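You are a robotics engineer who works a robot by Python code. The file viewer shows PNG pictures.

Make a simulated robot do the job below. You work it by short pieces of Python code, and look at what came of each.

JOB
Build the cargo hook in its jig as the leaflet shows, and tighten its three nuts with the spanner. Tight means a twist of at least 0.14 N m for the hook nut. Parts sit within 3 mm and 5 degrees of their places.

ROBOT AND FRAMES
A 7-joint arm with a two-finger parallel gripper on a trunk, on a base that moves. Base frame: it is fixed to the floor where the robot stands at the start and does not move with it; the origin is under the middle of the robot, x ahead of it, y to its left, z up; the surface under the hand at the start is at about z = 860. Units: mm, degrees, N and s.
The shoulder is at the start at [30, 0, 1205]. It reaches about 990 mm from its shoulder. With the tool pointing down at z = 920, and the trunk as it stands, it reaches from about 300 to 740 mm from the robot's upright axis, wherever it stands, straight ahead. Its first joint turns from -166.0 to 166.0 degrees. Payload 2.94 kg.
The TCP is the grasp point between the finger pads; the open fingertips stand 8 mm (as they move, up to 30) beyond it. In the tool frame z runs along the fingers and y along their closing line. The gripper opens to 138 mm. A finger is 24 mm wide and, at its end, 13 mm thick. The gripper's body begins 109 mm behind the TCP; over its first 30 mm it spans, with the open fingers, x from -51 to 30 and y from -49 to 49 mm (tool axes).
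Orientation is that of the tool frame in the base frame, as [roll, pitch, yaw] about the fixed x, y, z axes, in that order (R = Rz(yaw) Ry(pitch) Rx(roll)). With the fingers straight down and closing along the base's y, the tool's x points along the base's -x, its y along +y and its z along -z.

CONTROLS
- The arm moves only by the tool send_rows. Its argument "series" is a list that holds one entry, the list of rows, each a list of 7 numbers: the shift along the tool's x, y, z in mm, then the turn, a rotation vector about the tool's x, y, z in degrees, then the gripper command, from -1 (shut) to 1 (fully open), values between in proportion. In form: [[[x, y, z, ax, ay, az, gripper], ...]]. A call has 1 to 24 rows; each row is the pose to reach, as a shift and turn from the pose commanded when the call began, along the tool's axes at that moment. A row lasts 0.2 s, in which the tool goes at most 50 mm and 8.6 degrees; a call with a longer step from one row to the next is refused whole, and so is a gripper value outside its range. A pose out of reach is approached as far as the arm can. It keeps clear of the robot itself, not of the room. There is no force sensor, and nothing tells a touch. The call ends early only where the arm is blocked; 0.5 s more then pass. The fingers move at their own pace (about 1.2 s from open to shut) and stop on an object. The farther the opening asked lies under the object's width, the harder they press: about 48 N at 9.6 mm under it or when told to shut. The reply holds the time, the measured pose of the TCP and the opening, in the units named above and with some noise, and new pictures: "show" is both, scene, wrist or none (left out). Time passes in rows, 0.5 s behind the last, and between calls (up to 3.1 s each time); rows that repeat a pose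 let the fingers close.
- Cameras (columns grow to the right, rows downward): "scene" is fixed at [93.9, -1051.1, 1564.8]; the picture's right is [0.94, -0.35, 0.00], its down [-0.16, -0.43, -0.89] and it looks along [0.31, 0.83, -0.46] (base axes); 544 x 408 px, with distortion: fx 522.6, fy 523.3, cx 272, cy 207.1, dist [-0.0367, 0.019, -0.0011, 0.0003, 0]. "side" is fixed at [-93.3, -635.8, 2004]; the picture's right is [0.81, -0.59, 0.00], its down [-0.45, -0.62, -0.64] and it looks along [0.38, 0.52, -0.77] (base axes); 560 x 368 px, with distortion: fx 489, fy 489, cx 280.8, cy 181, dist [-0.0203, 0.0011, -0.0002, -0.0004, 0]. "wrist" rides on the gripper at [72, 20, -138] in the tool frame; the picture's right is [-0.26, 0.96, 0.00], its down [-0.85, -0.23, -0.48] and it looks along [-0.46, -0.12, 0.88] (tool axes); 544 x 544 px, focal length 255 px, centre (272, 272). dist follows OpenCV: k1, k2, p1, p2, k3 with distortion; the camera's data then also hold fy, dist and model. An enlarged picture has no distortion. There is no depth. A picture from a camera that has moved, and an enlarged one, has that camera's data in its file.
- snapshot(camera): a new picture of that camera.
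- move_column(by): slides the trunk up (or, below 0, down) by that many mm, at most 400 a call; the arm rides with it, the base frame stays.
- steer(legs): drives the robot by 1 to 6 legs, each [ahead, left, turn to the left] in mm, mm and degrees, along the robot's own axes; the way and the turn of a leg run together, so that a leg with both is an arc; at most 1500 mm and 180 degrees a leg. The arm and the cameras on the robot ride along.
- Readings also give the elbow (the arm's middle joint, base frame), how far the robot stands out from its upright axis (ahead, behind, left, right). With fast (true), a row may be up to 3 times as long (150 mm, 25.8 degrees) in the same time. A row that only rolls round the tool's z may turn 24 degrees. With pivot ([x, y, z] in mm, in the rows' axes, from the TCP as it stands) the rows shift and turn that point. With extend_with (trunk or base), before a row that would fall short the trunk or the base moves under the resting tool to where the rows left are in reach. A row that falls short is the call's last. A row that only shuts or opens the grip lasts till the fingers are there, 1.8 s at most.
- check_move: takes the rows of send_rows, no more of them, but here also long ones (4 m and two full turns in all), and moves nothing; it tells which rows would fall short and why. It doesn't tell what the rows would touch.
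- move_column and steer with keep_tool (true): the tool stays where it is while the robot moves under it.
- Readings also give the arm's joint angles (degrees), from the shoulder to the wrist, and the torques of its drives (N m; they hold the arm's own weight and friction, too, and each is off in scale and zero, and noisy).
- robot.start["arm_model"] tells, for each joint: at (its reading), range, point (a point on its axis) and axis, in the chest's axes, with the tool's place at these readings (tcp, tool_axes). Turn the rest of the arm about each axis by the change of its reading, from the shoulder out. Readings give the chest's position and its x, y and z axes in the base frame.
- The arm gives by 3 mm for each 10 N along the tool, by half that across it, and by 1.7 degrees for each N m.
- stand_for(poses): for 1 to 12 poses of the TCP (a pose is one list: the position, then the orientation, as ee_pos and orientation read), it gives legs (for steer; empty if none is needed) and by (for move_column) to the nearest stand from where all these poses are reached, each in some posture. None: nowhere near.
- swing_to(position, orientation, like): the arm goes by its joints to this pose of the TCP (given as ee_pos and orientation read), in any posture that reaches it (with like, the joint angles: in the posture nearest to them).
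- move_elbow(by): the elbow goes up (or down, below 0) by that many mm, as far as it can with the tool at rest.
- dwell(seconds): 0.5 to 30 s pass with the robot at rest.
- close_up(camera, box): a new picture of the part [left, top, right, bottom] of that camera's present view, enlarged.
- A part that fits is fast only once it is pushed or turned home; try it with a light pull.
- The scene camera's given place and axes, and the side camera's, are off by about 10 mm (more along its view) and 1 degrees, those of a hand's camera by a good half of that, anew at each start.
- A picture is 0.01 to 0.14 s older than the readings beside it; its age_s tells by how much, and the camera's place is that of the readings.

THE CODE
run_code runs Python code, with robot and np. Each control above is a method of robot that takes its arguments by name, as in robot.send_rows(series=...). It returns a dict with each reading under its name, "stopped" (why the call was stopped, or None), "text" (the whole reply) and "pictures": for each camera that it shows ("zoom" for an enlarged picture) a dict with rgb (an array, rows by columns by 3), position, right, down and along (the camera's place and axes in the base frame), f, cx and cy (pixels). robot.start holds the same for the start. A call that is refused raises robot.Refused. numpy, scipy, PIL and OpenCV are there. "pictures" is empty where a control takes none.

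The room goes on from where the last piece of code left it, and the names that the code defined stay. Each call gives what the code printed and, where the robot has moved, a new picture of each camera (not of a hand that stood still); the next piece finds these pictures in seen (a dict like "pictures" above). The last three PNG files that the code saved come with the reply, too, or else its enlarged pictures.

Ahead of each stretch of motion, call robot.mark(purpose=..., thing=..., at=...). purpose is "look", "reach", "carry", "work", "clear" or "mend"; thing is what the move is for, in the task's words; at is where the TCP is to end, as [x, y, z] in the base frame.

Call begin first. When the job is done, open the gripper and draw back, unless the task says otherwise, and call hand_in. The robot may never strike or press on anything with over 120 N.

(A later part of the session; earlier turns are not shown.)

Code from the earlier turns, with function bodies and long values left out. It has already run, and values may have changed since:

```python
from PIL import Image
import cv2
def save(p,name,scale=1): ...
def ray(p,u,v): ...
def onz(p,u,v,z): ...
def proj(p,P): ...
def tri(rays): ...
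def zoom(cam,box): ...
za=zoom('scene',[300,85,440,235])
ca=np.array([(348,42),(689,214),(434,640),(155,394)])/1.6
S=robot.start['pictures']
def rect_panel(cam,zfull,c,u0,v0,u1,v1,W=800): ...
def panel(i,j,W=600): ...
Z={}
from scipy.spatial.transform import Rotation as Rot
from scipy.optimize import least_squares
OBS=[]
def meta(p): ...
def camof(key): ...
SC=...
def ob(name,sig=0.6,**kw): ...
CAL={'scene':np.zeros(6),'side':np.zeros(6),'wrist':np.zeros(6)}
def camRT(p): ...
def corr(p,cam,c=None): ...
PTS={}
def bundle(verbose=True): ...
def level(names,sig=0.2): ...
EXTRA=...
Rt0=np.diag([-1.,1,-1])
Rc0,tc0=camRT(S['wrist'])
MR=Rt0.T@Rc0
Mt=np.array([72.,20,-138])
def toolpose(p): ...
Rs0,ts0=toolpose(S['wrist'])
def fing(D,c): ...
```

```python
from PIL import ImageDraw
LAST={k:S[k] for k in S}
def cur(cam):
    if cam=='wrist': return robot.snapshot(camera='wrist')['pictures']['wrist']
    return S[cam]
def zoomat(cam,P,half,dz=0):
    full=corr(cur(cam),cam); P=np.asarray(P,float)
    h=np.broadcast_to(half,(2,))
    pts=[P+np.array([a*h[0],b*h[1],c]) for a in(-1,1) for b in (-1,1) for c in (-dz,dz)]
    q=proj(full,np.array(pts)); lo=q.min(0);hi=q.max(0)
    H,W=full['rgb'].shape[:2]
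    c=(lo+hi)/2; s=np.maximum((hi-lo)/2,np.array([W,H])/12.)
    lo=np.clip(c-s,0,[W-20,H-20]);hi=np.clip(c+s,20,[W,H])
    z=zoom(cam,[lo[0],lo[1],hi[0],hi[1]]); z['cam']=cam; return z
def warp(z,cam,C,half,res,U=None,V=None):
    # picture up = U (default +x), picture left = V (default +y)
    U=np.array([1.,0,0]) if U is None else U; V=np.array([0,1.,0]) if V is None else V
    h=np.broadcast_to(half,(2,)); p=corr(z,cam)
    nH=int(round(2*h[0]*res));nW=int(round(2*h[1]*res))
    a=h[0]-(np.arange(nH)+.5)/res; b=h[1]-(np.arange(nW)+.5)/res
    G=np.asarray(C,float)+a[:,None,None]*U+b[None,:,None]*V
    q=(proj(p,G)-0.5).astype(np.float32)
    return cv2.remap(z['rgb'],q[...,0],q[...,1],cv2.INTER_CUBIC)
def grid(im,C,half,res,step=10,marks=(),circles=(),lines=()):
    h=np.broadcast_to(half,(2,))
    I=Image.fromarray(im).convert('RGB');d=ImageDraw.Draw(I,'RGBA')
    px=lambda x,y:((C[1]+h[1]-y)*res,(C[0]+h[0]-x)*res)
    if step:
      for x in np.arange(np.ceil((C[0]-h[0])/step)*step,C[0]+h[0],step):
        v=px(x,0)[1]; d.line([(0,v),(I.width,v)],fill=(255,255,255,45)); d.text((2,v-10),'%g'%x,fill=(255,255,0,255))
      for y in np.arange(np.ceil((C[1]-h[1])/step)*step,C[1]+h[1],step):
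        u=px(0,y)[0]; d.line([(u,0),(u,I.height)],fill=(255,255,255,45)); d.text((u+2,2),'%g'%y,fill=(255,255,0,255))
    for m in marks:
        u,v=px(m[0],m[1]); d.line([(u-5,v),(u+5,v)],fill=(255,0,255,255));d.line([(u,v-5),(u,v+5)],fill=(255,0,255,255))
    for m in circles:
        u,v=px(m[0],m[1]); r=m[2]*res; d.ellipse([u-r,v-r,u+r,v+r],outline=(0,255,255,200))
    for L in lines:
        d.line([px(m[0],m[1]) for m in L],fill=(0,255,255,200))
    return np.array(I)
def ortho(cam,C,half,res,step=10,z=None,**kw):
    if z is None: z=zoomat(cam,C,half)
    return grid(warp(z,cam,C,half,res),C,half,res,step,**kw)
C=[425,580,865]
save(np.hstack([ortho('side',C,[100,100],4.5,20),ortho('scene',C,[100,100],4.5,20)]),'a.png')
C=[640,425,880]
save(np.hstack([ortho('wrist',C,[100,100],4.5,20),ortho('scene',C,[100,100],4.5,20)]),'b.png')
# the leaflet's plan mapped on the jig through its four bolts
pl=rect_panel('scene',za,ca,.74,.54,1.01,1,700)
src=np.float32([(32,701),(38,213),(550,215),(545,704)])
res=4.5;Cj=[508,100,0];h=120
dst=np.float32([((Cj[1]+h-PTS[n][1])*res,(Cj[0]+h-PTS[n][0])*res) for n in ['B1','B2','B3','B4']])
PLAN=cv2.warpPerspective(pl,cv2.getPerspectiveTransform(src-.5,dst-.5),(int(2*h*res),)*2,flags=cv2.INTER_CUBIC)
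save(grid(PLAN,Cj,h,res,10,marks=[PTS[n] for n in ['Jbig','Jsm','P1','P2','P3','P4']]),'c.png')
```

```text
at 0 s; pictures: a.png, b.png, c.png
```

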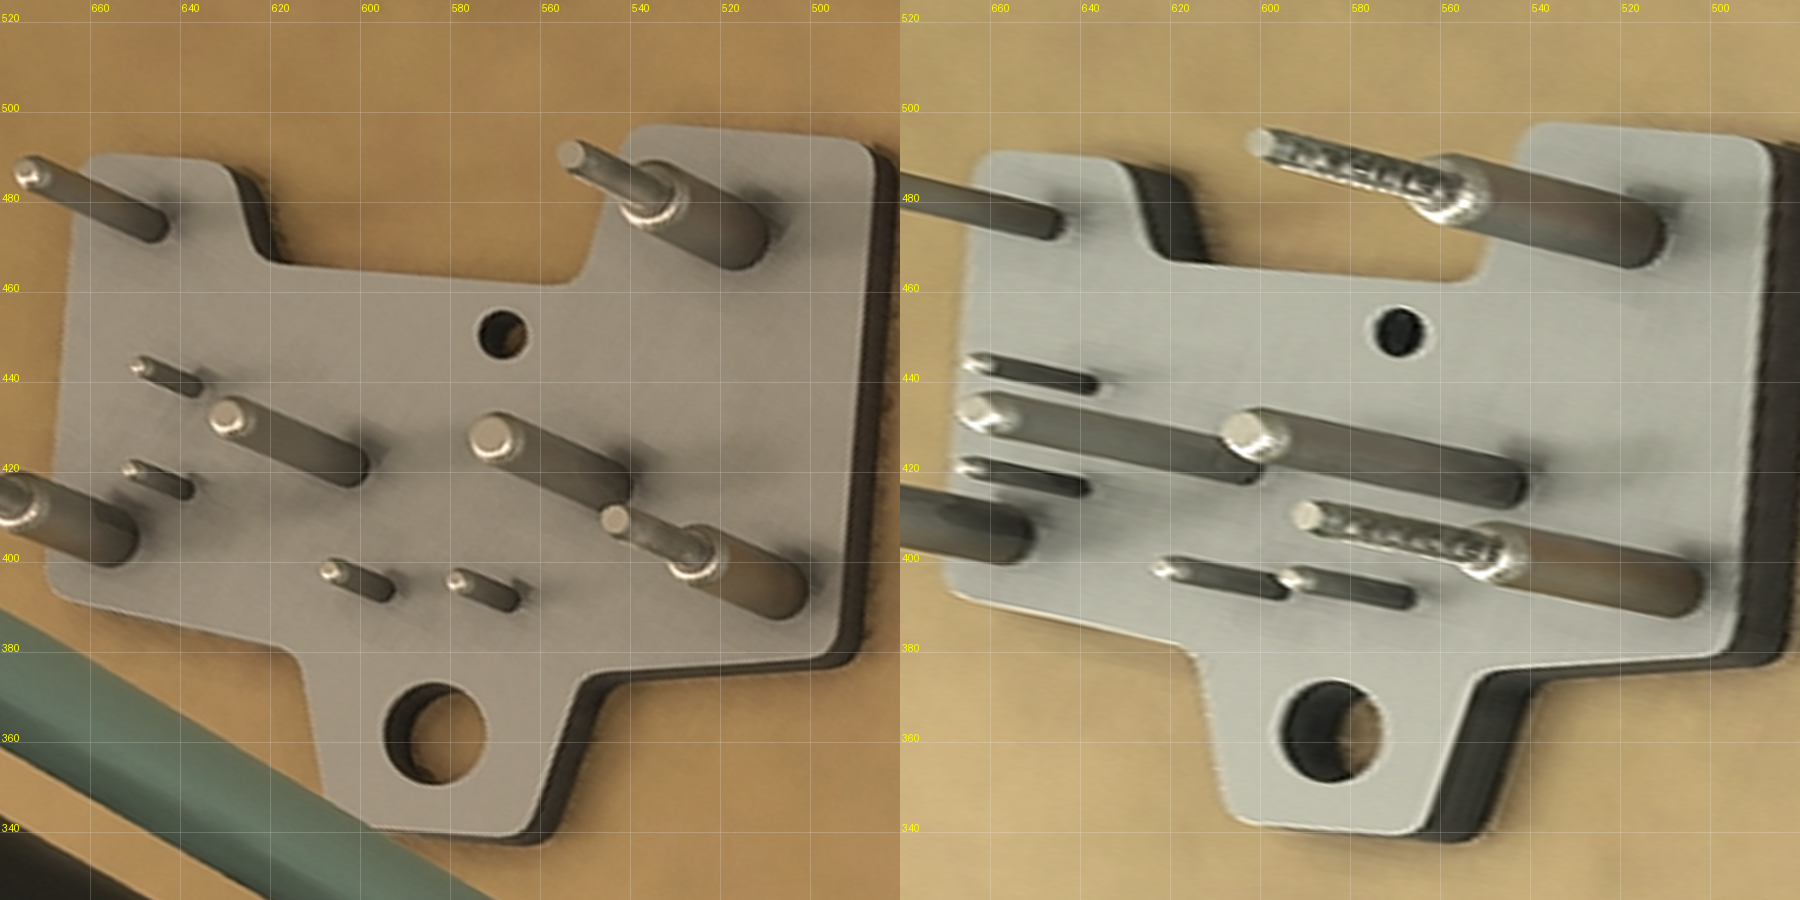

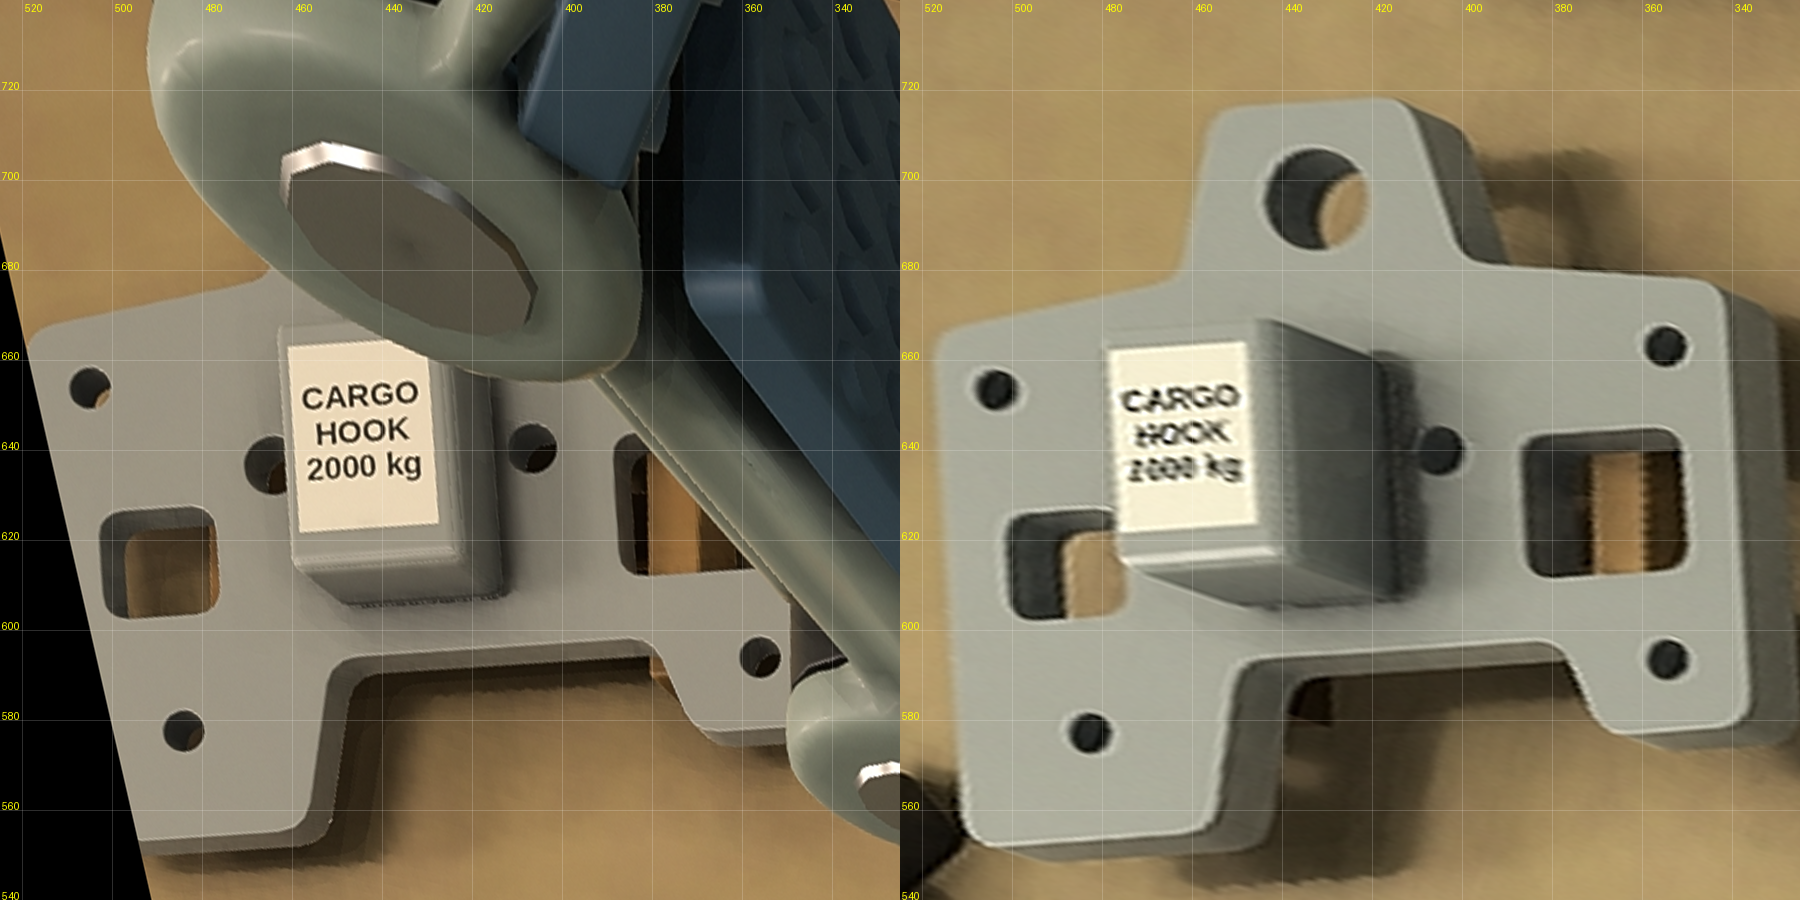

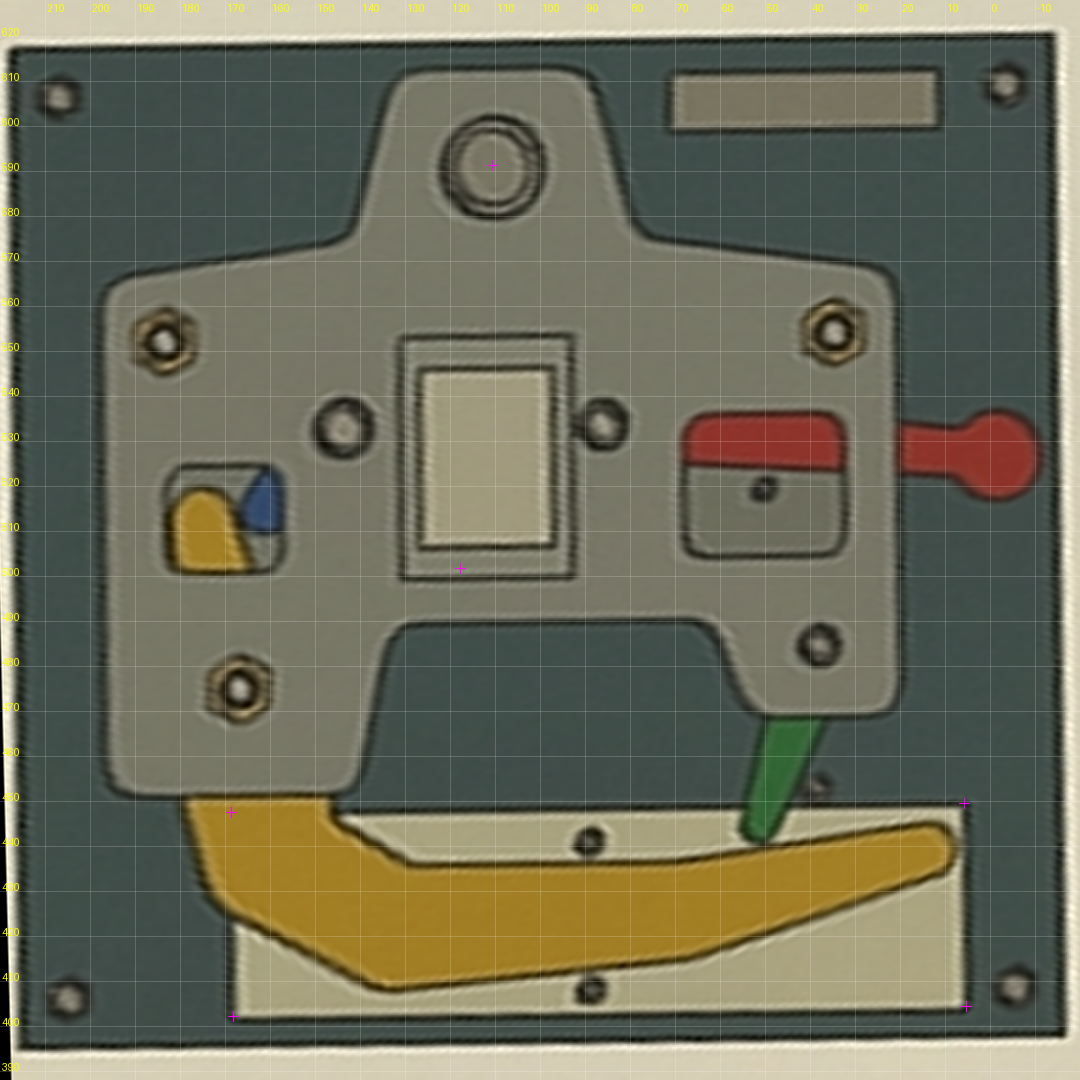

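```python
zt=877.6
save(np.hstack([ortho('wrist',[430,-215,zt],[70,150],3.5,20)]),'a.png')
im1=np.hstack([ortho('side',[815,-145,zt],45,7),ortho('side',[553,575,zt],45,7)])
im2=ortho('side',[460,425,zt],[75,90],7)
save(np.vstack([im1,im2]),'b.png')
save(ortho('side',[645,-210,868],[60,165],5,20),'c.png')
p=corr(S['wrist'],'wrist')
print('table edge',onz(p,0,191,860),onz(p,543,19,860))
```

```text
table edge [ 316.11645243 -280.33827667  860.        ] [310.55418196 455.32230374 860.        ]
at 0 s; pictures: a.png, b.png, c.png
```

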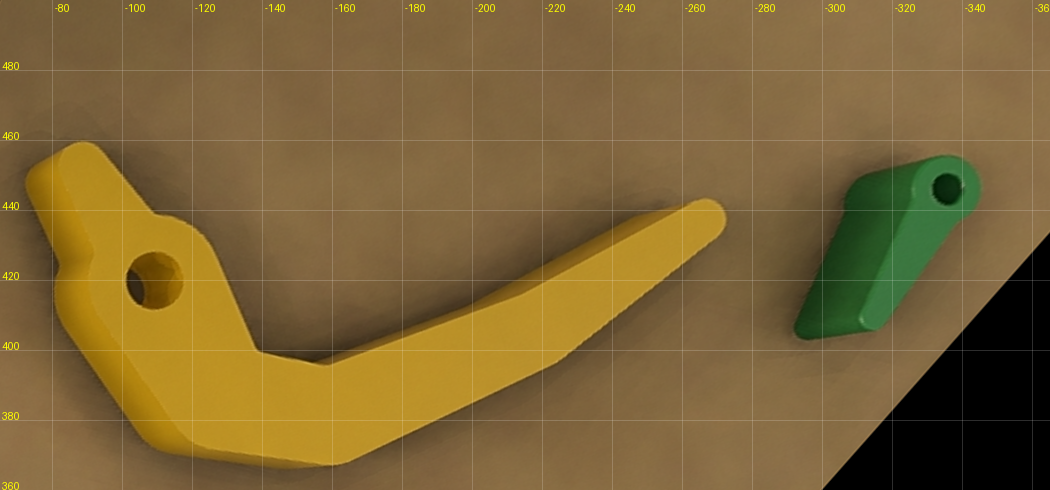

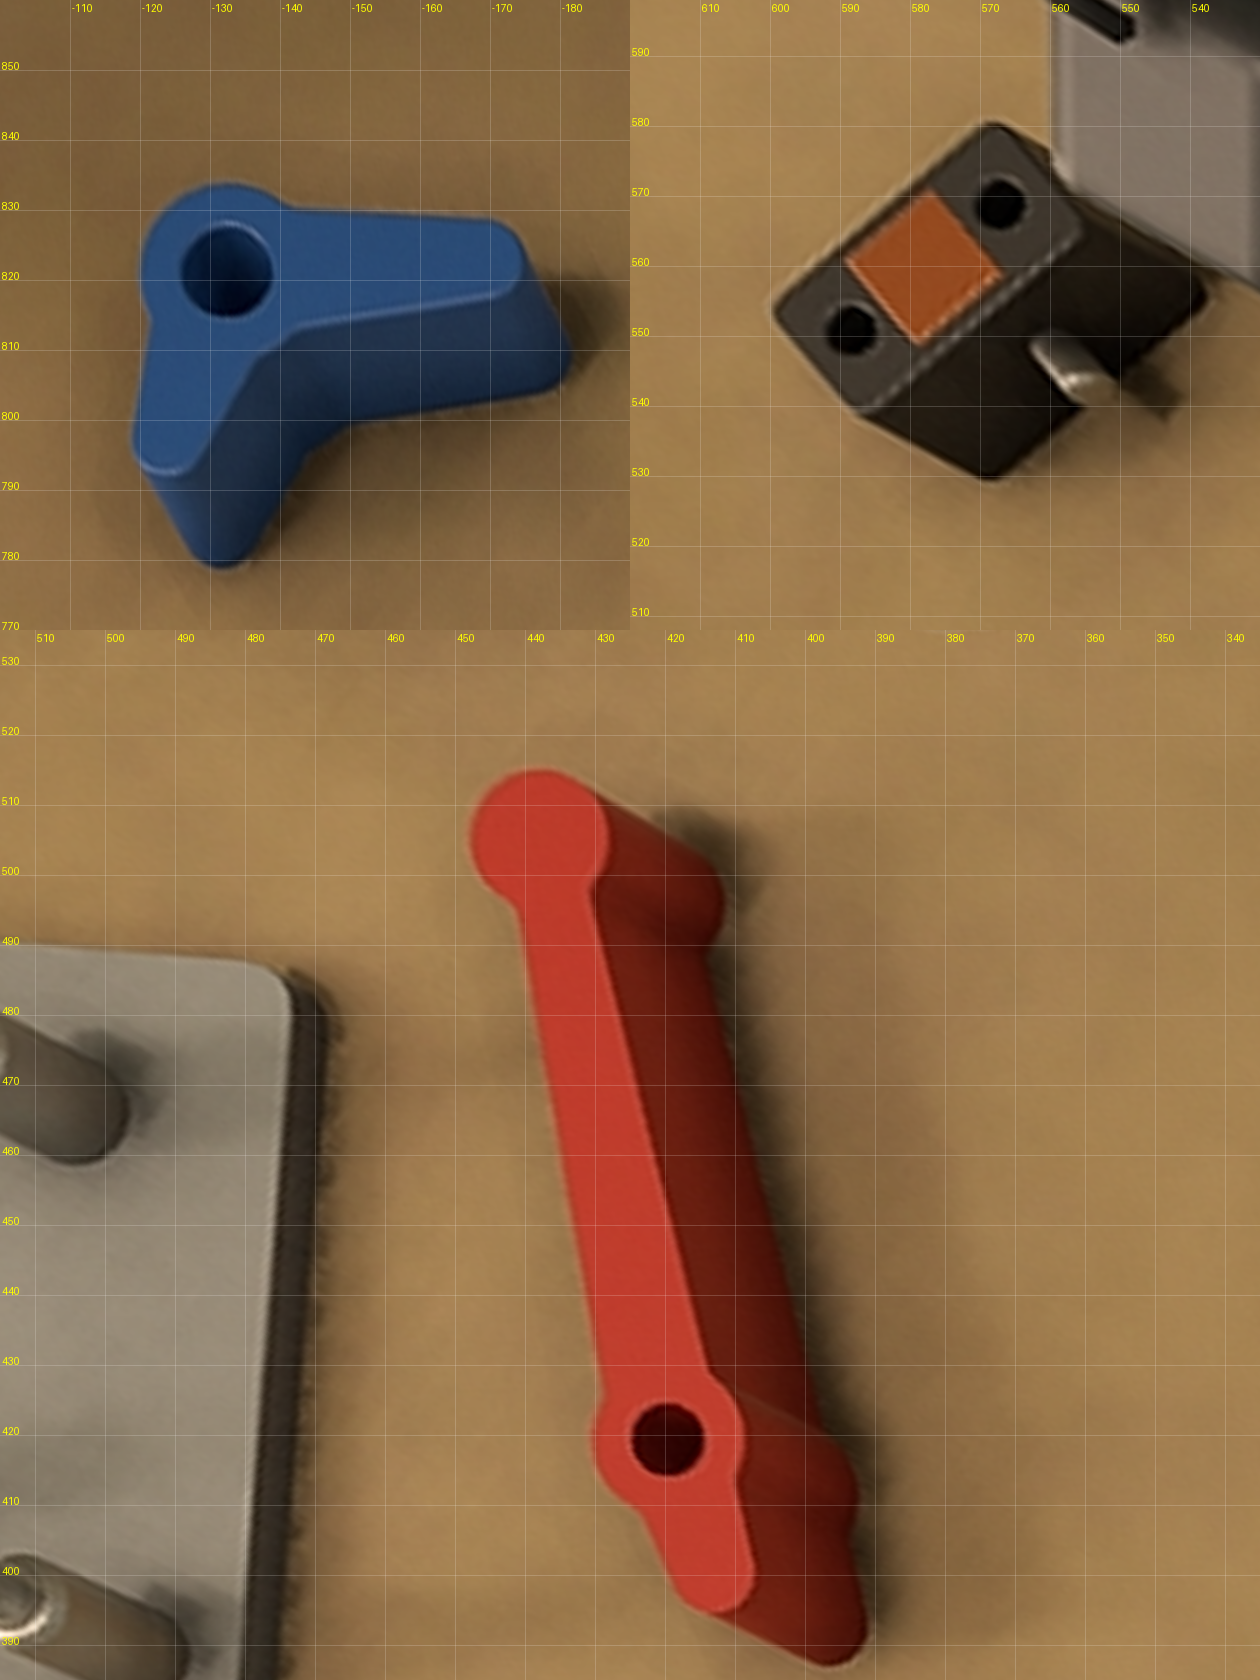

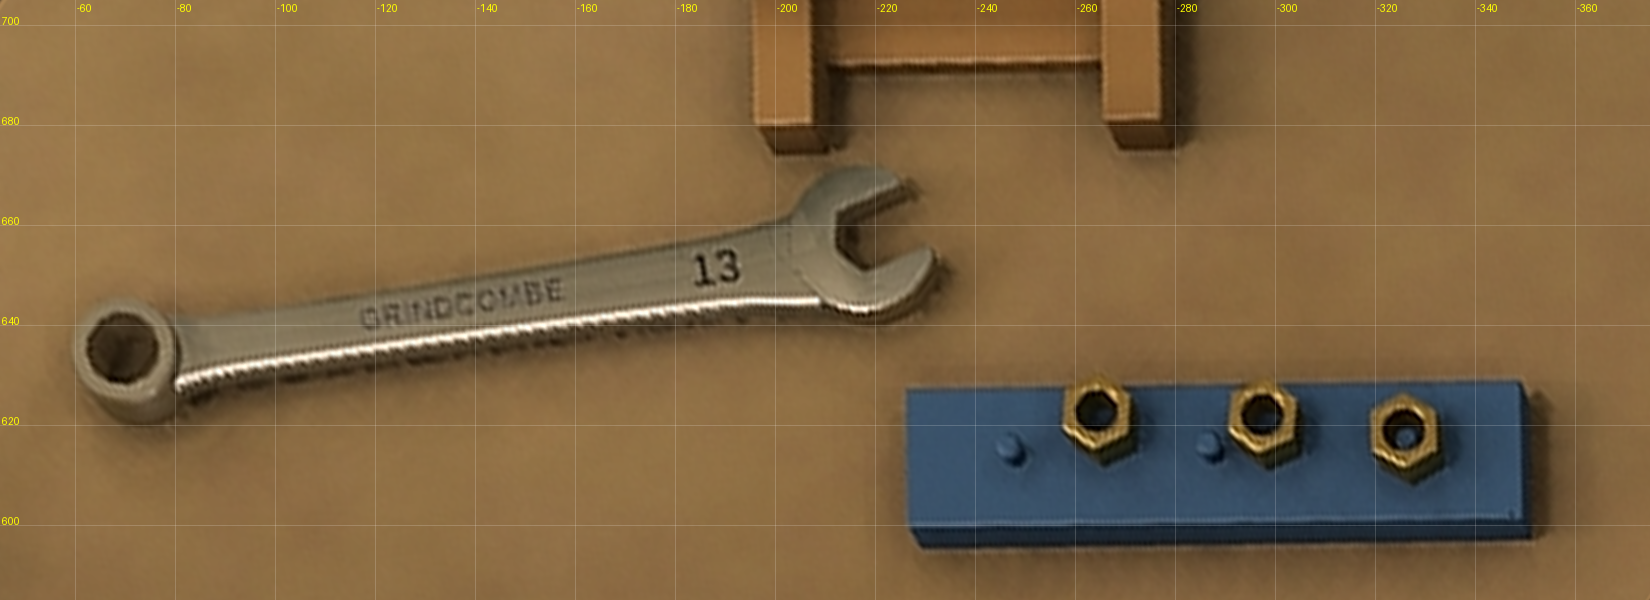

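```python
from scipy.spatial.transform import Slerp
def Rz(a): return Rot.from_euler('z',a,degrees=True).as_matrix()
def Ry(a): return Rot.from_euler('y',a,degrees=True).as_matrix()
def Rd(psi,lean=0): return Rz(psi)@Rt0@Ry(lean)
def gcmd(w): return float(np.clip(w/69.-1,-1,1))
CMD=[Rs0.copy(),ts0.copy(),138.]     # commanded pose and opening
LOG=[]
def mkrows(poses):
    R0,t0=CMD[0],CMD[1]
    return [[*map(float,R0.T@(np.array(t)-t0)),*map(float,np.degrees(Rot.from_matrix(R0.T@R).as_rotvec())),gcmd(w)] for R,t,w in poses]
def chk(R,t):
    R0,t0=CMD[0],CMD[1]
    ps=[(Slerp([0,1],Rot.from_matrix([R0,R]))(s).as_matrix(),t0+(np.array(t)-t0)*s,CMD[2]) for s in (.25,.5,.75,1)]
    return robot.check_move(series=[mkrows(ps)])['text']
for name,R,t in [('plate',Rd(177),[420,575,900]),('switch',Rd(41),[560,578,895]),('switch lean',Rd(41,-15),[552,571,895]),('switch lean+',Rd(41,15),[552,571,895]),('cover',Rd(3),[637,433,910]),('blue',Rd(3),[822,-147,895]),('blue lean',Rd(3,-22),[811,-147,893]),('nut',Rd(0),[615,-327,900]),('keeper',Rd(-30),[445,-335,895])]:
    print(name,R[:,2].round(2),chk(R,t))
print(robot.stand_for(poses=[[822,-147,895,180,0,180]]))
p=corr(S['wrist'],'wrist'); print('feet',onz(p,187,81,20),onz(p,248,62,20))
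```

```text
plate [ 0.  0. -1.] every row is in reach
switch [ 0.  0. -1.] would fall short: row 4 (row 4: the arm is stretched; short by 87.0 mm and 6.0 degrees; no clear posture reaches the last pose from here; it does with the base 141.0 mm ahead and 141.0 to the left; it does with the tool turned by [20.0, -23.0, 0.0] degrees about the base axes; with extend_with the robot looks for a place from which the rows are in reach)
switch lean [ 0.2   0.17 -0.97] every row is in reach
switch lean+ [-0.2  -0.17 -0.97] would fall short: row 3, 4 (row 3: the arm is stretched; short by 9.0 mm and 1.0 degrees; no clear posture reaches the last pose from here; it does with the base 141.0 mm ahead and 141.0 to the left; with extend_with the robot looks for a place from which the rows are in reach)
cover [ 0.  0. -1.] would fall short: row 4 (row 4: the arm is stretched; short by 39.0 mm and 0.0 degrees; no clear posture reaches the last pose from here; it does with the base 71.0 mm ahead and 71.0 to the left; it does with the tool turned by [22.0, -20.0, 0.0] degrees about the base axes; with extend_with the robot looks for a place from which the rows are in reach)
blue [ 0.  0. -1.] would fall short: row 4 (row 4: the arm is stretched; short by 110.0 mm and 0.0 degrees; no clear posture reaches the last pose from here; it does with the base 200.0 mm ahead and 0.0 to the left; with extend_with the robot looks for a place from which the rows are in reach)
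blue lean [ 0.37  0.02 -0.93] every row is in reach
nut [ 0.  0. -1.] every row is in reach
keeper [ 0.  0. -1.] every row is in reach
{'stopped': None, 'text': 'legs: [[300.0, -75.0, 0.0]]\nby: -300.0', 'legs': [[300.0, -75.0, 0.0]], 'by': -300.0, 'pictures': {}}
feet [  92.90898452 -143.94082159   20.        ] [ 96.38175846 103.16057139  20.        ]
at 0 s; pictures: scene, wrist, side
```

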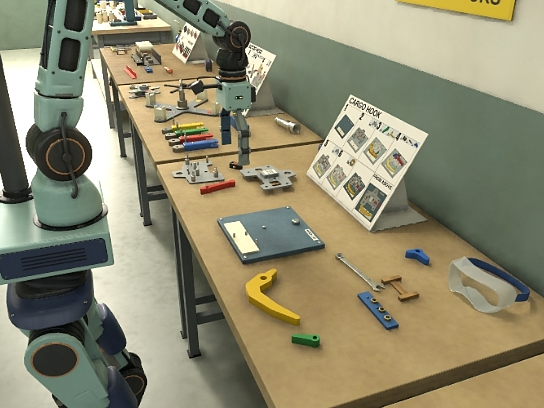

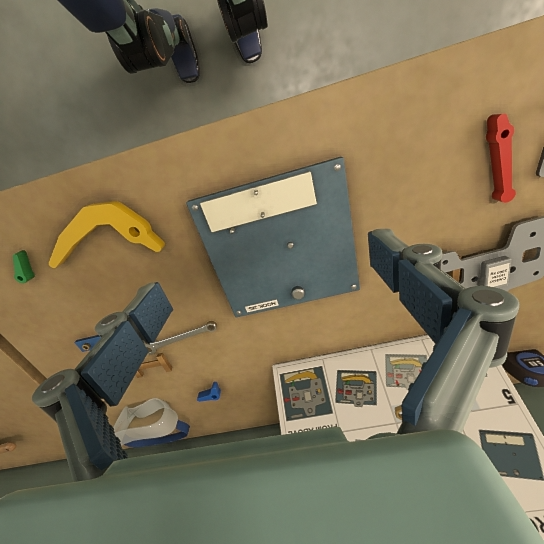

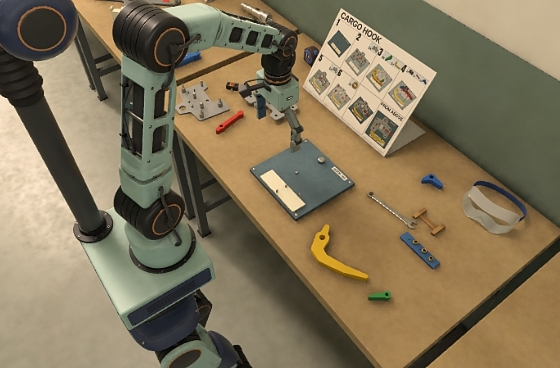

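```python
ST={}
def send(poses,show='wrist',**kw):
    r=robot.send_rows(series=[mkrows(poses)],show=show,**kw)
    CMD[0],CMD[1],CMD[2]=poses[-1][0].copy(),np.array(poses[-1][1],float),poses[-1][2]
    p=r['pictures']['wrist'] if 'wrist' in r['pictures'] else cur('wrist')
    Rm,tm=toolpose(p); ST.update(r=r,R=Rm,t=tm,w=r['grip_width'],pic=p)
    LOG.append(dict(cmd=(CMD[0].copy(),CMD[1].copy(),CMD[2]),R=Rm,t=tm,ee=np.array(r['ee_pos']),ori=r['orientation'],w=r['grip_width'],q=r['joint angles'],tq=r['joint torques'],clock=r['clock']))
    return r
def rep():
    r=ST['r']
    print('t=%.1f'%r['clock'],'pos',ST['t'].round(2),'err',(ST['t']-CMD[1]).round(2),'rot err',np.degrees(Rot.from_matrix(ST['R']@CMD[0].T).as_rotvec()).round(2),'w',ST['w'],'stopped',r['stopped'])
def ease(n,a=2.):
    # n samples of a trapezoid profile
    k=np.arange(1,n+1); v=np.minimum(1,np.minimum(k,n+1-k)/(a+.5)); return np.cumsum(v)/v.sum()
def angle(Ra,Rb): return np.degrees(Rot.from_matrix(Ra.T@Rb).magnitude())
def seg(A,B,v=40,wv=8.2,n=None,a=1.,turn=None):
    Ra,ta,wa=A;Rb,tb,wb=B; ta=np.array(ta,float);tb=np.array(tb,float)
    d=np.linalg.norm(tb-ta); an=angle(Ra,Rb) if turn is None else abs(turn)
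    if n is None:
        n=1
        while True:
            m=np.diff(np.r_[0,ease(n,a)]).max()
            if m*d<=v and m*an<=wv: break
            n+=1
    out=[]
    for s in ease(n,a):
        if turn is None: R=Slerp([0,1],Rot.from_matrix([Ra,Rb]))(min(s,1)).as_matrix()
        else: R=Rz(turn*s)@Slerp([0,1],Rot.from_matrix([Ra,Rz(-turn)@Rb]))(min(s,1)).as_matrix()
        out.append((R,ta+(tb-ta)*s,wa+(wb-wa)*s))
    return out
def run(poses,**kw):
    k=int(np.ceil(len(poses)/24)); m=int(np.ceil(len(poses)/k))
    for i in range(k):
        r=send(poses[i*m:(i+1)*m],**kw)
        if r['stopped']: print('STOPPED',r['text']); break
    rep(); return r
def now(): return (CMD[0],CMD[1],CMD[2])
def go(R=None,t=None,w=None,**kw):
    B=(CMD[0] if R is None else R,CMD[1] if t is None else np.array(t,float),CMD[2] if w is None else w)
    return run(seg(now(),B,**kw))
ps=seg(now(),(Rd(176.3),[419,574,962],86),turn=176.3,a=1.5); print(len(ps))
print(robot.check_move(series=[mkrows(ps)])['text'])
robot.mark(purpose='reach',thing='base plate',at=[419,574,895])
r=run(ps); print(r['text'])
```

```text
23
every row is in reach
t=5.1 pos [419.87 574.65 962.26] err [0.87 0.65 0.26] rot err [0.15 0.24 0.01] w 86.1 stopped None
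clock: 5.1
ee_pos: [419.1, 575.9, 962.8]
orientation: [-179.9, 0.2, -3.8]
grip_width: 86.1
joint angles: [-45.5, 72.2, 34.7, 37.3, -33.7, 76.6, -110.0]
joint torques: [0.37, -16.32, 4.0, -8.27, -0.15, -0.06, -0.04]
elbow: [263.1, 265.7, 1287.7]
joints allow a turn about the tool's z of: [300.0, -60.0]
trunk travel left (down, up): [-425.0, 29.0]
robot x, y, heading: [-1.7, -0.8, 0.0]
stands out: [515.0, 283.0, 641.0, 283.0]
chest position: [0.9, -0.4, 1205.9]
chest axes: [[1.0, 0.0, 0.0], [0.0, 1.0, 0.0002], [0.0, -0.0002, 1.0]]
at 5 s; pictures: scene, wrist, side
```

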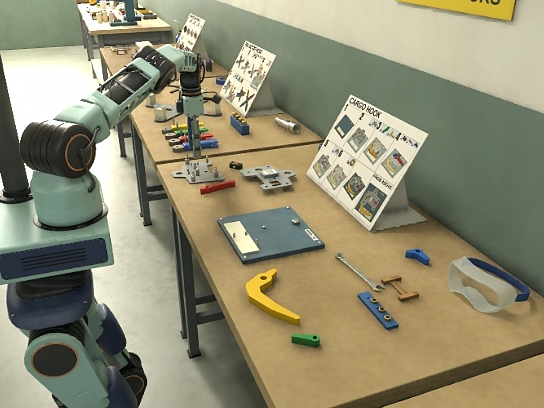

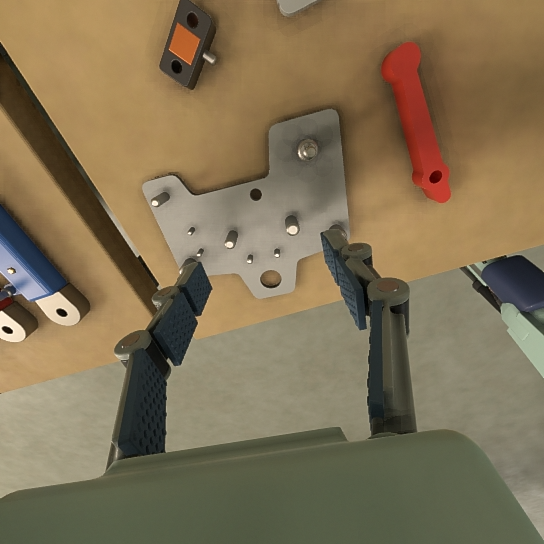

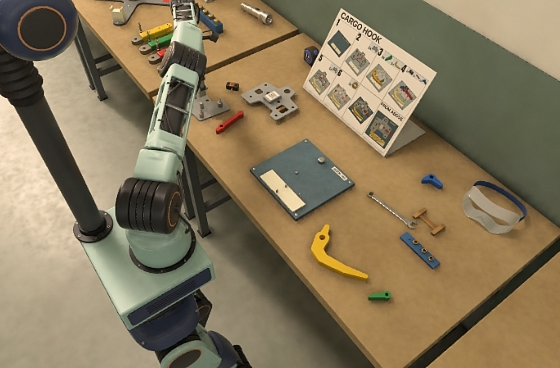

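```python
from scipy import ndimage as ndi
def fitcircle(z,cam,P,r,search=2.5,U=None,V=None,fixr=False,arc=None,res=None,pol=0):
    U=np.array([1.,0,0]) if U is None else U; V=np.array([0,1.,0]) if V is None else V
    P=np.array(P,float); half=r+search+2; res=res or 110/half
    im=warp(z,cam,P,half,res,U,V); f=ndi.gaussian_filter(im.astype(float),(1.2,1.2,0))
    gy=np.gradient(f,axis=0);gx=np.gradient(f,axis=1); n=im.shape[0]
    th=np.radians(np.arange(0,360,4.) if arc is None else np.concatenate([np.arange(a,b,3.) for a,b in np.reshape(arc,(-1,2))]))
    du=-np.sin(th);dv=-np.cos(th)   # angle from U towards V
    def mag(cu,cv,rr):
        u=cu+np.multiply.outer(rr,du)*res; v=cv+np.multiply.outer(rr,dv)*res
        g=np.stack([ndi.map_coordinates(gx[...,c],[v,u],order=1)*du+ndi.map_coordinates(gy[...,c],[v,u],order=1)*dv for c in range(3)],-1)
        return np.linalg.norm(g,axis=-1) if pol==0 else np.maximum(0,pol*g.sum(-1))
    c0=(n-1)/2; best=None
    for a in np.arange(-search,search+.01,.25):
        for b in np.arange(-search,search+.01,.25):
            s=np.sqrt(mag(c0+a*res,c0+b*res,np.array([r]))).sum()
            if best is None or s>best[0]: best=(s,c0+a*res,c0+b*res)
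    _,cu,cv=best; rr=r
    for it in range(3):
        R_=rr+np.arange(-.7,.701,.03); m=mag(cu,cv,R_); k=m.argmax(0); w=np.sqrt(m.max(0)/m.max())*((k>0)&(k<len(R_)-1))
        eu=cu+R_[k]*du*res; ev=cv+R_[k]*dv*res
        s=least_squares(lambda x:np.r_[w*(np.hypot(eu-x[0],ev-x[1])/res-x[2]),(x[2]-r)*(50 if fixr else .1)],[cu,cv,rr],loss='cauchy',f_scale=.06)
        cu,cv,rr=s.x
    Q=P+U*(c0-cv)/res+V*(c0-cu)/res
    vis=im.copy()
    for t_ in th[::2]: cv2.circle(vis,(int(round(cu-np.sin(t_)*rr*res)),int(round(cv-np.cos(t_)*rr*res))),0,(0,255,255),1)
    cv2.drawMarker(vis,(int(round(cu)),int(round(cv))),(255,0,255),cv2.MARKER_CROSS,8)
    VIS.append(cv2.resize(vis,(220,220)))
    return Q,rr
VIS=[]
def showvis(name='a.png',k=6):
    L=VIS+[np.zeros_like(VIS[0])]*(-len(VIS)%k if len(VIS)>k else 0)
    save(np.vstack([np.hstack(L[i:i+k]) for i in range(0,len(L),k)]),name); VIS.clear()
def meas(cam,P,r,name=None,sig=0.5,z=None,**kw):
    if z is None: z=zoomat(cam,P,r+6)
    Q,rr=fitcircle(z,cam,P,r,**kw)
    if name:
        uv=proj(corr(z,cam),Q)
        if cam=='wrist': sig=max(sig,0.12*z['f']/np.linalg.norm(Q-z['position']))
        OBS.append((cam,meta(z),name,uv[0],uv[1],sig))
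    print(cam,name,Q.round(2),'r %.2f'%rr,'shift',(Q-np.array(P))[:2].round(2))
    return Q
PTS['sw2']=np.array([568.7,567.3,877.5])
for n,r_ in [('bpBig0',11.3),('bpSm0',5.5),('red0',5.3),('sw1',3.5),('sw2',3.5)]:
    meas('wrist',PTS[n],r_,n)
for n,r_ in [('sw1',3.5),('sw2',3.5)]:
    meas('side',PTS[n],r_,n);meas('scene',PTS[n],r_,n)
showvis()
Z['w1_p']=zoom('wrist',[135,95,355,315]);save(Z['w1_p'],'b.png',2.2)
Z['w1_f']=zoom('wrist',[180,190,360,370]);save(Z['w1_f'],'c.png',2.2)
```

```text
wrist bpBig0 [364.56 587.32 866.1 ] r 11.43 shift [2.49 3.84]
wrist bpSm0 [452.78 572.45 865.08] r 5.43 shift [1.9  3.27]
wrist red0 [422.18 418.76 877.59] r 5.55 shift [ 2.34 -1.26]
wrist sw1 [549.89 587.27 877.42] r 3.72 shift [-0.69 -1.63]
wrist sw2 [570.42 565.46 877.5 ] r 3.53 shift [ 1.72 -1.84]
side sw1 [550.7  588.48 877.42] r 3.56 shift [ 0.12 -0.42]
scene sw1 [551.21 588.57 877.42] r 3.57 shift [ 0.63 -0.33]
side sw2 [568.74 567.21 877.5 ] r 3.48 shift [ 0.04 -0.09]
scene sw2 [569.13 566.94 877.5 ] r 3.61 shift [ 0.43 -0.36]
at 5 s; pictures: a.png, b.png, c.png
```

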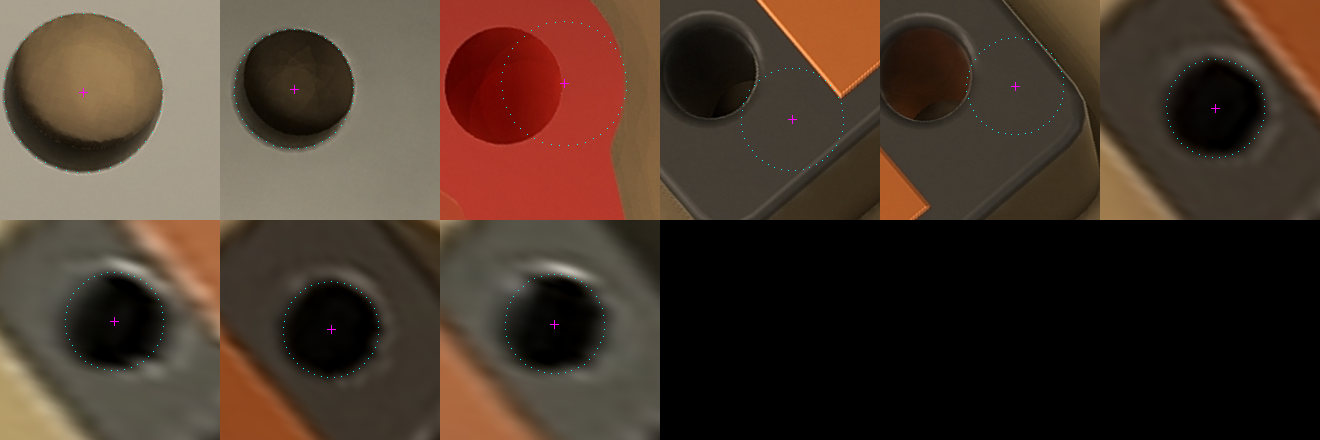

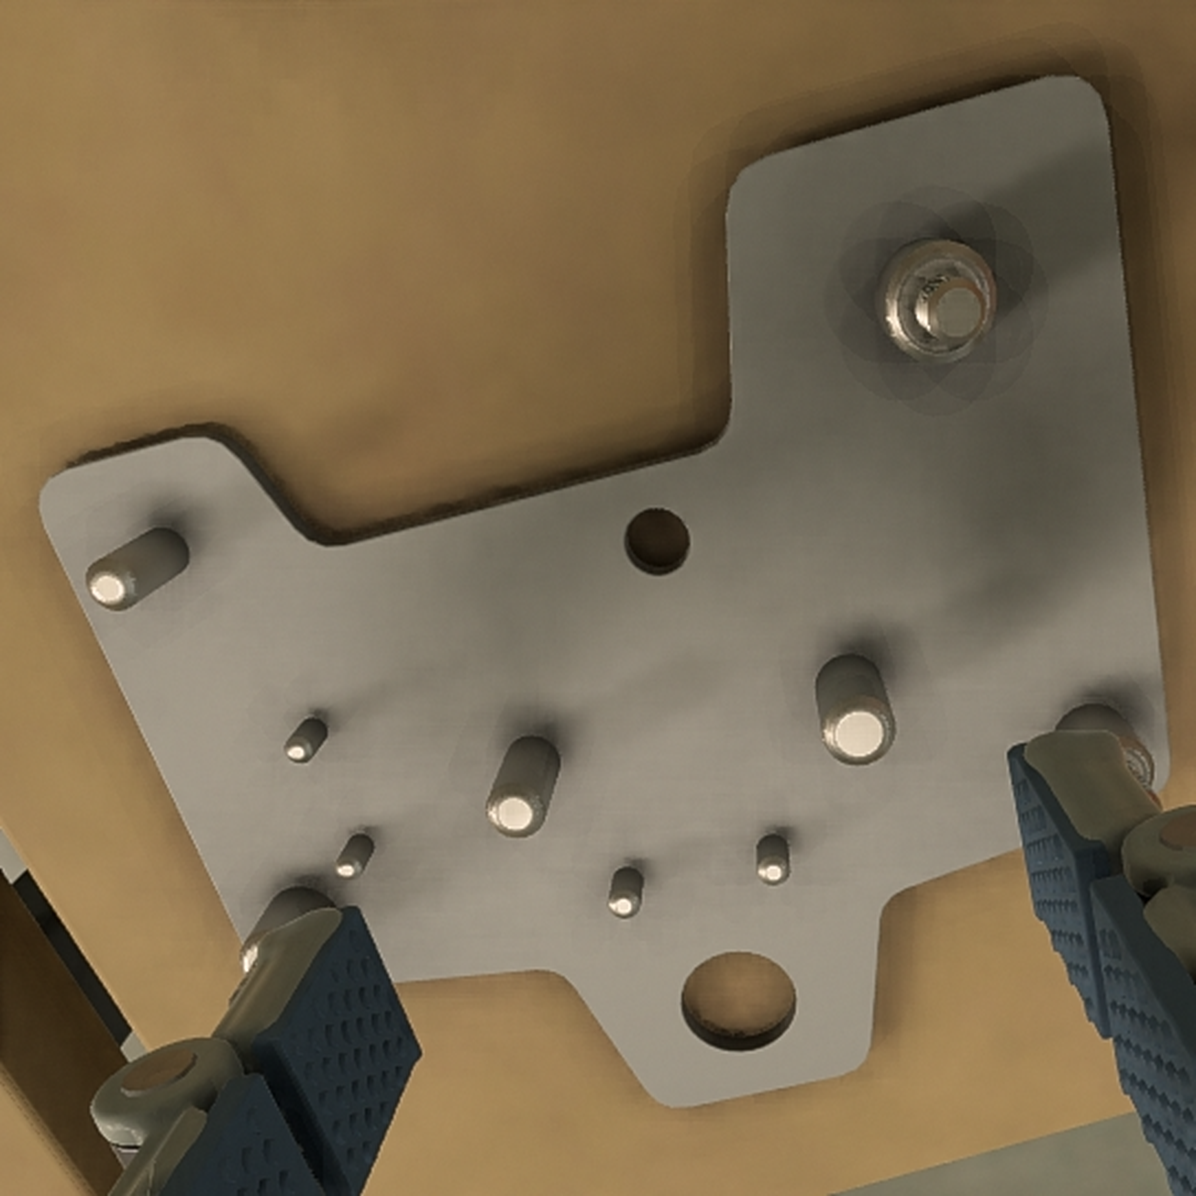

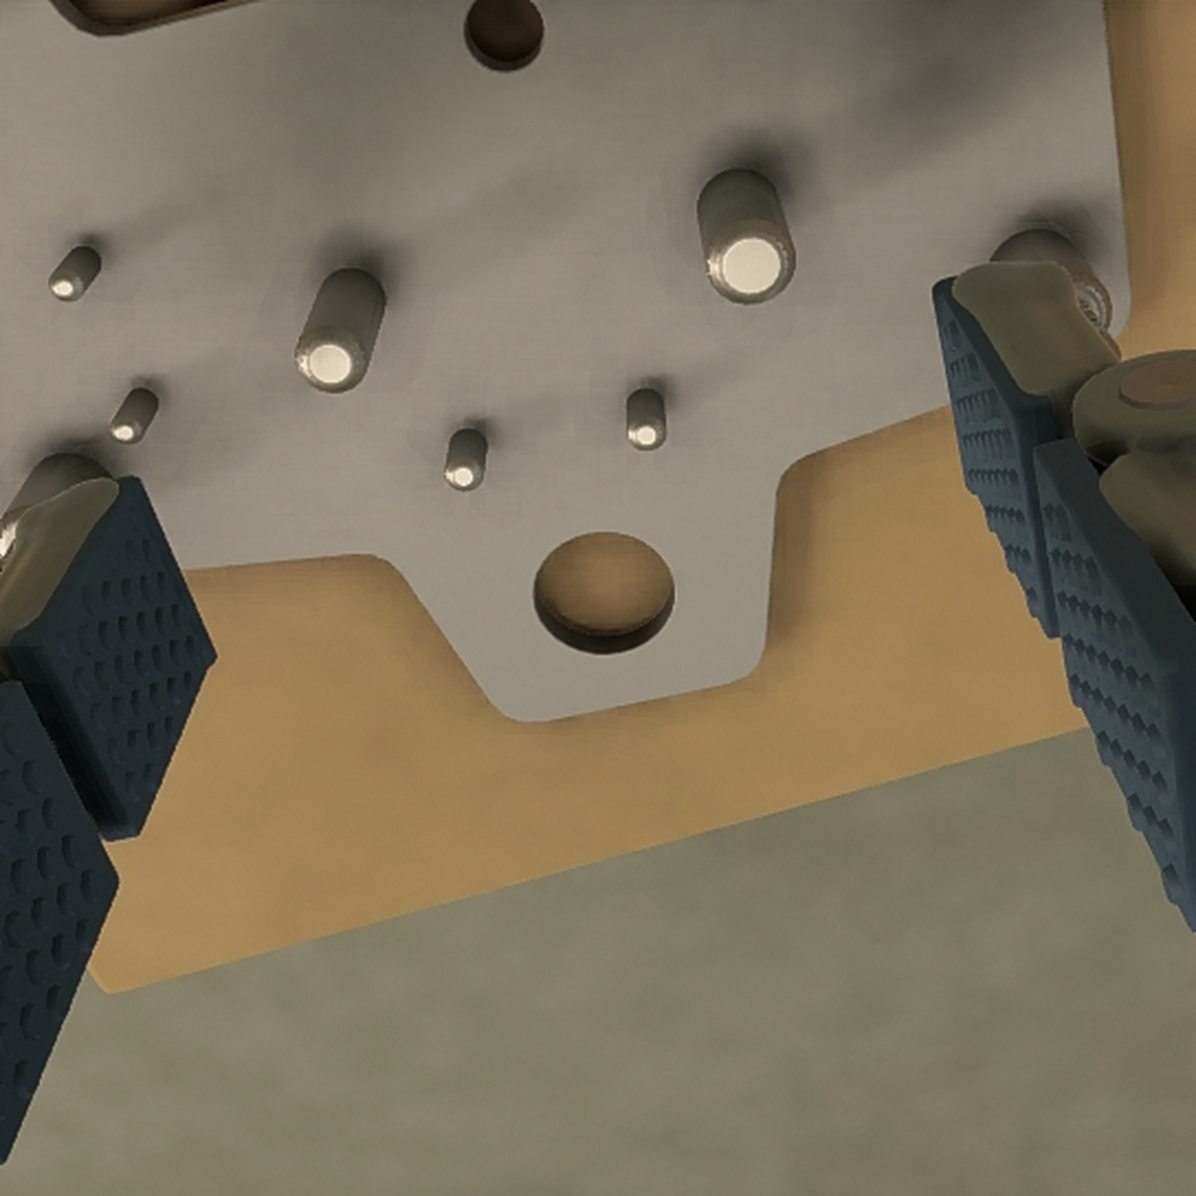

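```python
OBS[:]=[o for o in OBS if not(o[0]=='wrist' and o[1]['position'][1]>400 and o[2] in('red0','sw1','sw2'))]
for n,r_ in [('red0',5.3),('sw1',3.5),('sw2',3.5)]:
    meas('wrist',PTS[n]+[2.3,4.5,0],r_,n)
SC.update(w1_p=2.2,w1_f=2.2)
ob('bpA0',w1_p=(955,313))
ob('bpK0',w1_p=(107,588),sc_l=(358,290),si_l=(298,175))
ob('bpR0',w1_p=(514,814),sc_l=(255,344),si_l=(229,290))
ob('bpL0',w1_p=(859,732),sc_l=(276,397),si_l=(295,381))
ob('bpS1',w1_p=(297,750),sc_l=(280,340),si_l=(231,253))
ob('bpS2',w1_p=(346,869),sc_l=(224,346),si_l=(174,272))
ob('bpW1',w1_p=(624,905),sc_l=(194,391),si_l=(179,361))
ob('bpW2',w1_p=(773,872),sc_l=(203,417),si_l=(209,404))
EXTRA.append(level(['bpBig0','bpSm0']));EXTRA.append(level(['sw1','sw2']));EXTRA.append(level(['bpA0','bpB0','bpC0'],.3))
bundle()
for n in ['T1','T2','T3','T4']: print(Rs0.T@(PTS[n]-ts0))
def tipcheck(z,uvs,w,sc):
    p=corr(z,'wrist');R,t=toolpose(z)
    for (u,v),y in zip(uvs,[-w/2,-w/2,w/2,w/2]):
        o,d=ray(p,u/sc,v/sc);o=R.T@(o-t);d=R.T@d
        print('  y-plane',(o+d*(y-o[1])/d[1]).round(2))
tipcheck(Z['w1_f'],[(136,475),(218,657),(932,283),(966,490)],86,2.2)
showvis()
```

```text
wrist red0 [421.98 424.17 877.59] r 5.21 shift [-0.16 -0.34]
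wrist sw1 [553.76 593.47 877.42] r 3.73 shift [0.88 0.07]
wrist sw2 [571.6  572.17 877.5 ] r 3.59 shift [0.6  0.37]
scene [-7.22  1.48 -3.35  0.29 -0.03 -0.32] sd [1.91 1.76 3.59 0.05 0.07 0.08]
side [-5.64  8.23  0.09 -0.4  -0.24 -0.59] sd [1.91 1.95 3.35 0.07 0.07 0.09]
wrist [ 3.43 -6.39 -4.59 -0.46  0.81 -0.41] sd [0.41 0.76 1.33 0.08 0.08 0.07]
rms px 0.27
B1 [407.  206.  874.2] [0.3 0.4 1.6]
B2 [608.5 208.3 874.1] [0.7 0.5 1.6]
B3 [610.9  -3.1 874.1] [0.9 0.6 1.6]
B4 [409.3  -5.6 874.1] [0.6 0.6 1.6]
Jbig [592.5 111.1 884.5] [0.8 0.5 1.7]
Jsm [502.5 118.3 877.6] [0.6 0.4 1.7]
P1 [402.9 169.  877.9] [0.4 0.4 1.6]
P2 [448.4 169.5 877.9] [0.4 0.4 1.6]
P3 [450.1   6.1 877.8] [0.6 0.6 1.6]
P4 [404.6   5.6 877.7] [0.6 0.6 1.6]
T1 [ 408.    32.4 1104.7] [0.3 0.4 1.5]
T2 [ 432.2   32.1 1104.7] [0.3 0.4 1.5]
T3 [ 408.3  170.4 1104.7] [0.2 0.3 1.4]
T4 [ 432.6  170.3 1104.7] [0.3 0.3 1.4]
blue0 [ 823.6 -132.   876.4] [1.5 1.  1.7]
bpA0 [474.7 520.6 899.2] [0.3 0.3 1.6]
bpB0 [396.1 511.9 899.1] [0.5 0.9 1.6]
bpBig0 [363.6 587.3 865. ] [0.5 0.3 1.6]
bpC0 [408.5 661.  899.2] [0.7 1.1 1.6]
bpK0 [477.  650.5 889. ] [0.4 0.6 1.7]
bpL0 [419.  548.9 889.1] [0.4 0.3 1.6]
bpR0 [423.5 606.6 889.2] [0.4 0.4 1.6]
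bpS1 [441.2 641.3 875. ] [0.5 0.6 1.7]
bpS2 [418.3 643.3 875.1] [0.5 0.6 1.7]
bpSm0 [452.6 572.1 864.9] [0.3 0.3 1.6]
bpW1 [395.9 598.6 875.3] [0.5 0.4 1.6]
bpW2 [393.6 571.  875.4] [0.4 0.4 1.6]
covA [579.6 487.2 878.9] [0.6 0.8 1.7]
covB [656.5 508.4 878.9] [0.7 1.  1.7]
covC [665.7 358.6 878.9] [0.8 1.  1.7]
covK [595.6 357.9 878.9] [0.6 0.7 1.7]
hook0 [ 419.8 -109.2  876.3] [0.7 0.8 1.6]
keep0 [ 445.8 -336.1  875.8] [1.1 1.4 1.6]
nut1 [ 620.1 -266.   872.3] [1.4 1.4 1.8]
nut2 [ 618.8 -299.3  872.6] [1.4 1.4 1.9]
nut3 [ 615.8 -327.7  872.5] [1.3 1.4 1.6]
red0 [421.1 422.8 876.4] [0.2 0.2 1.6]
ring0 [636.5 -69.1 867.6] [1.  0.8 1.7]
sw1 [554.  593.3 876. ] [0.4 0.4 1.6]
sw2 [572.  571.9 876. ] [0.4 0.4 1.6]
[ 12.18702383 -68.83751205   7.73152201]
[-11.98221008 -69.06773504   7.72036951]
[11.89845764 69.18930165  7.6753459 ]
[-12.40309063  69.13900538   7.69542116]
  y-plane [ 12.48 -43.    24.51]
  y-plane [-11.74 -43.    24.96]
  y-plane [13.16 43.   22.22]
  y-plane [-12.19  43.    24.69]
at 5 s; pictures: a.png
```

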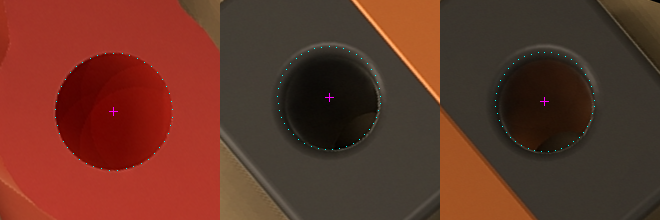

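```python
ERR=[np.eye(3),np.zeros(3)]
def learn():
    ERR[0]=ST['R']@CMD[0].T; ERR[1]=ST['t']-CMD[1]
def aim(R,t,w): return (ERR[0].T@R,np.array(t,float)-ERR[1],w)
def hold(P,w,n=1): return [(P[0],P[1],w)]*n
learn()
G=aim(Rd(175.5),[421.2,577.25,896.5],86)
r=run(seg(now(),G,v=25))
r=run(hold(G,55))
tq=r['joint torques'];print(tq)
```

```text
t=6.3 pos [420.6  576.72 897.33] err [0.27 0.12 1.09] rot err [-0.2   0.06  0.28] w 86.1 stopped None
t=7.0 pos [420.97 577.84 897.63] err [0.63 1.25 1.38] rot err [-0.09 -0.07 -0.1 ] w 68.7 stopped None
[-0.36, -15.58, 4.14, -6.86, 0.12, 0.37, -0.1]
at 7 s; pictures: scene, wrist, side
```

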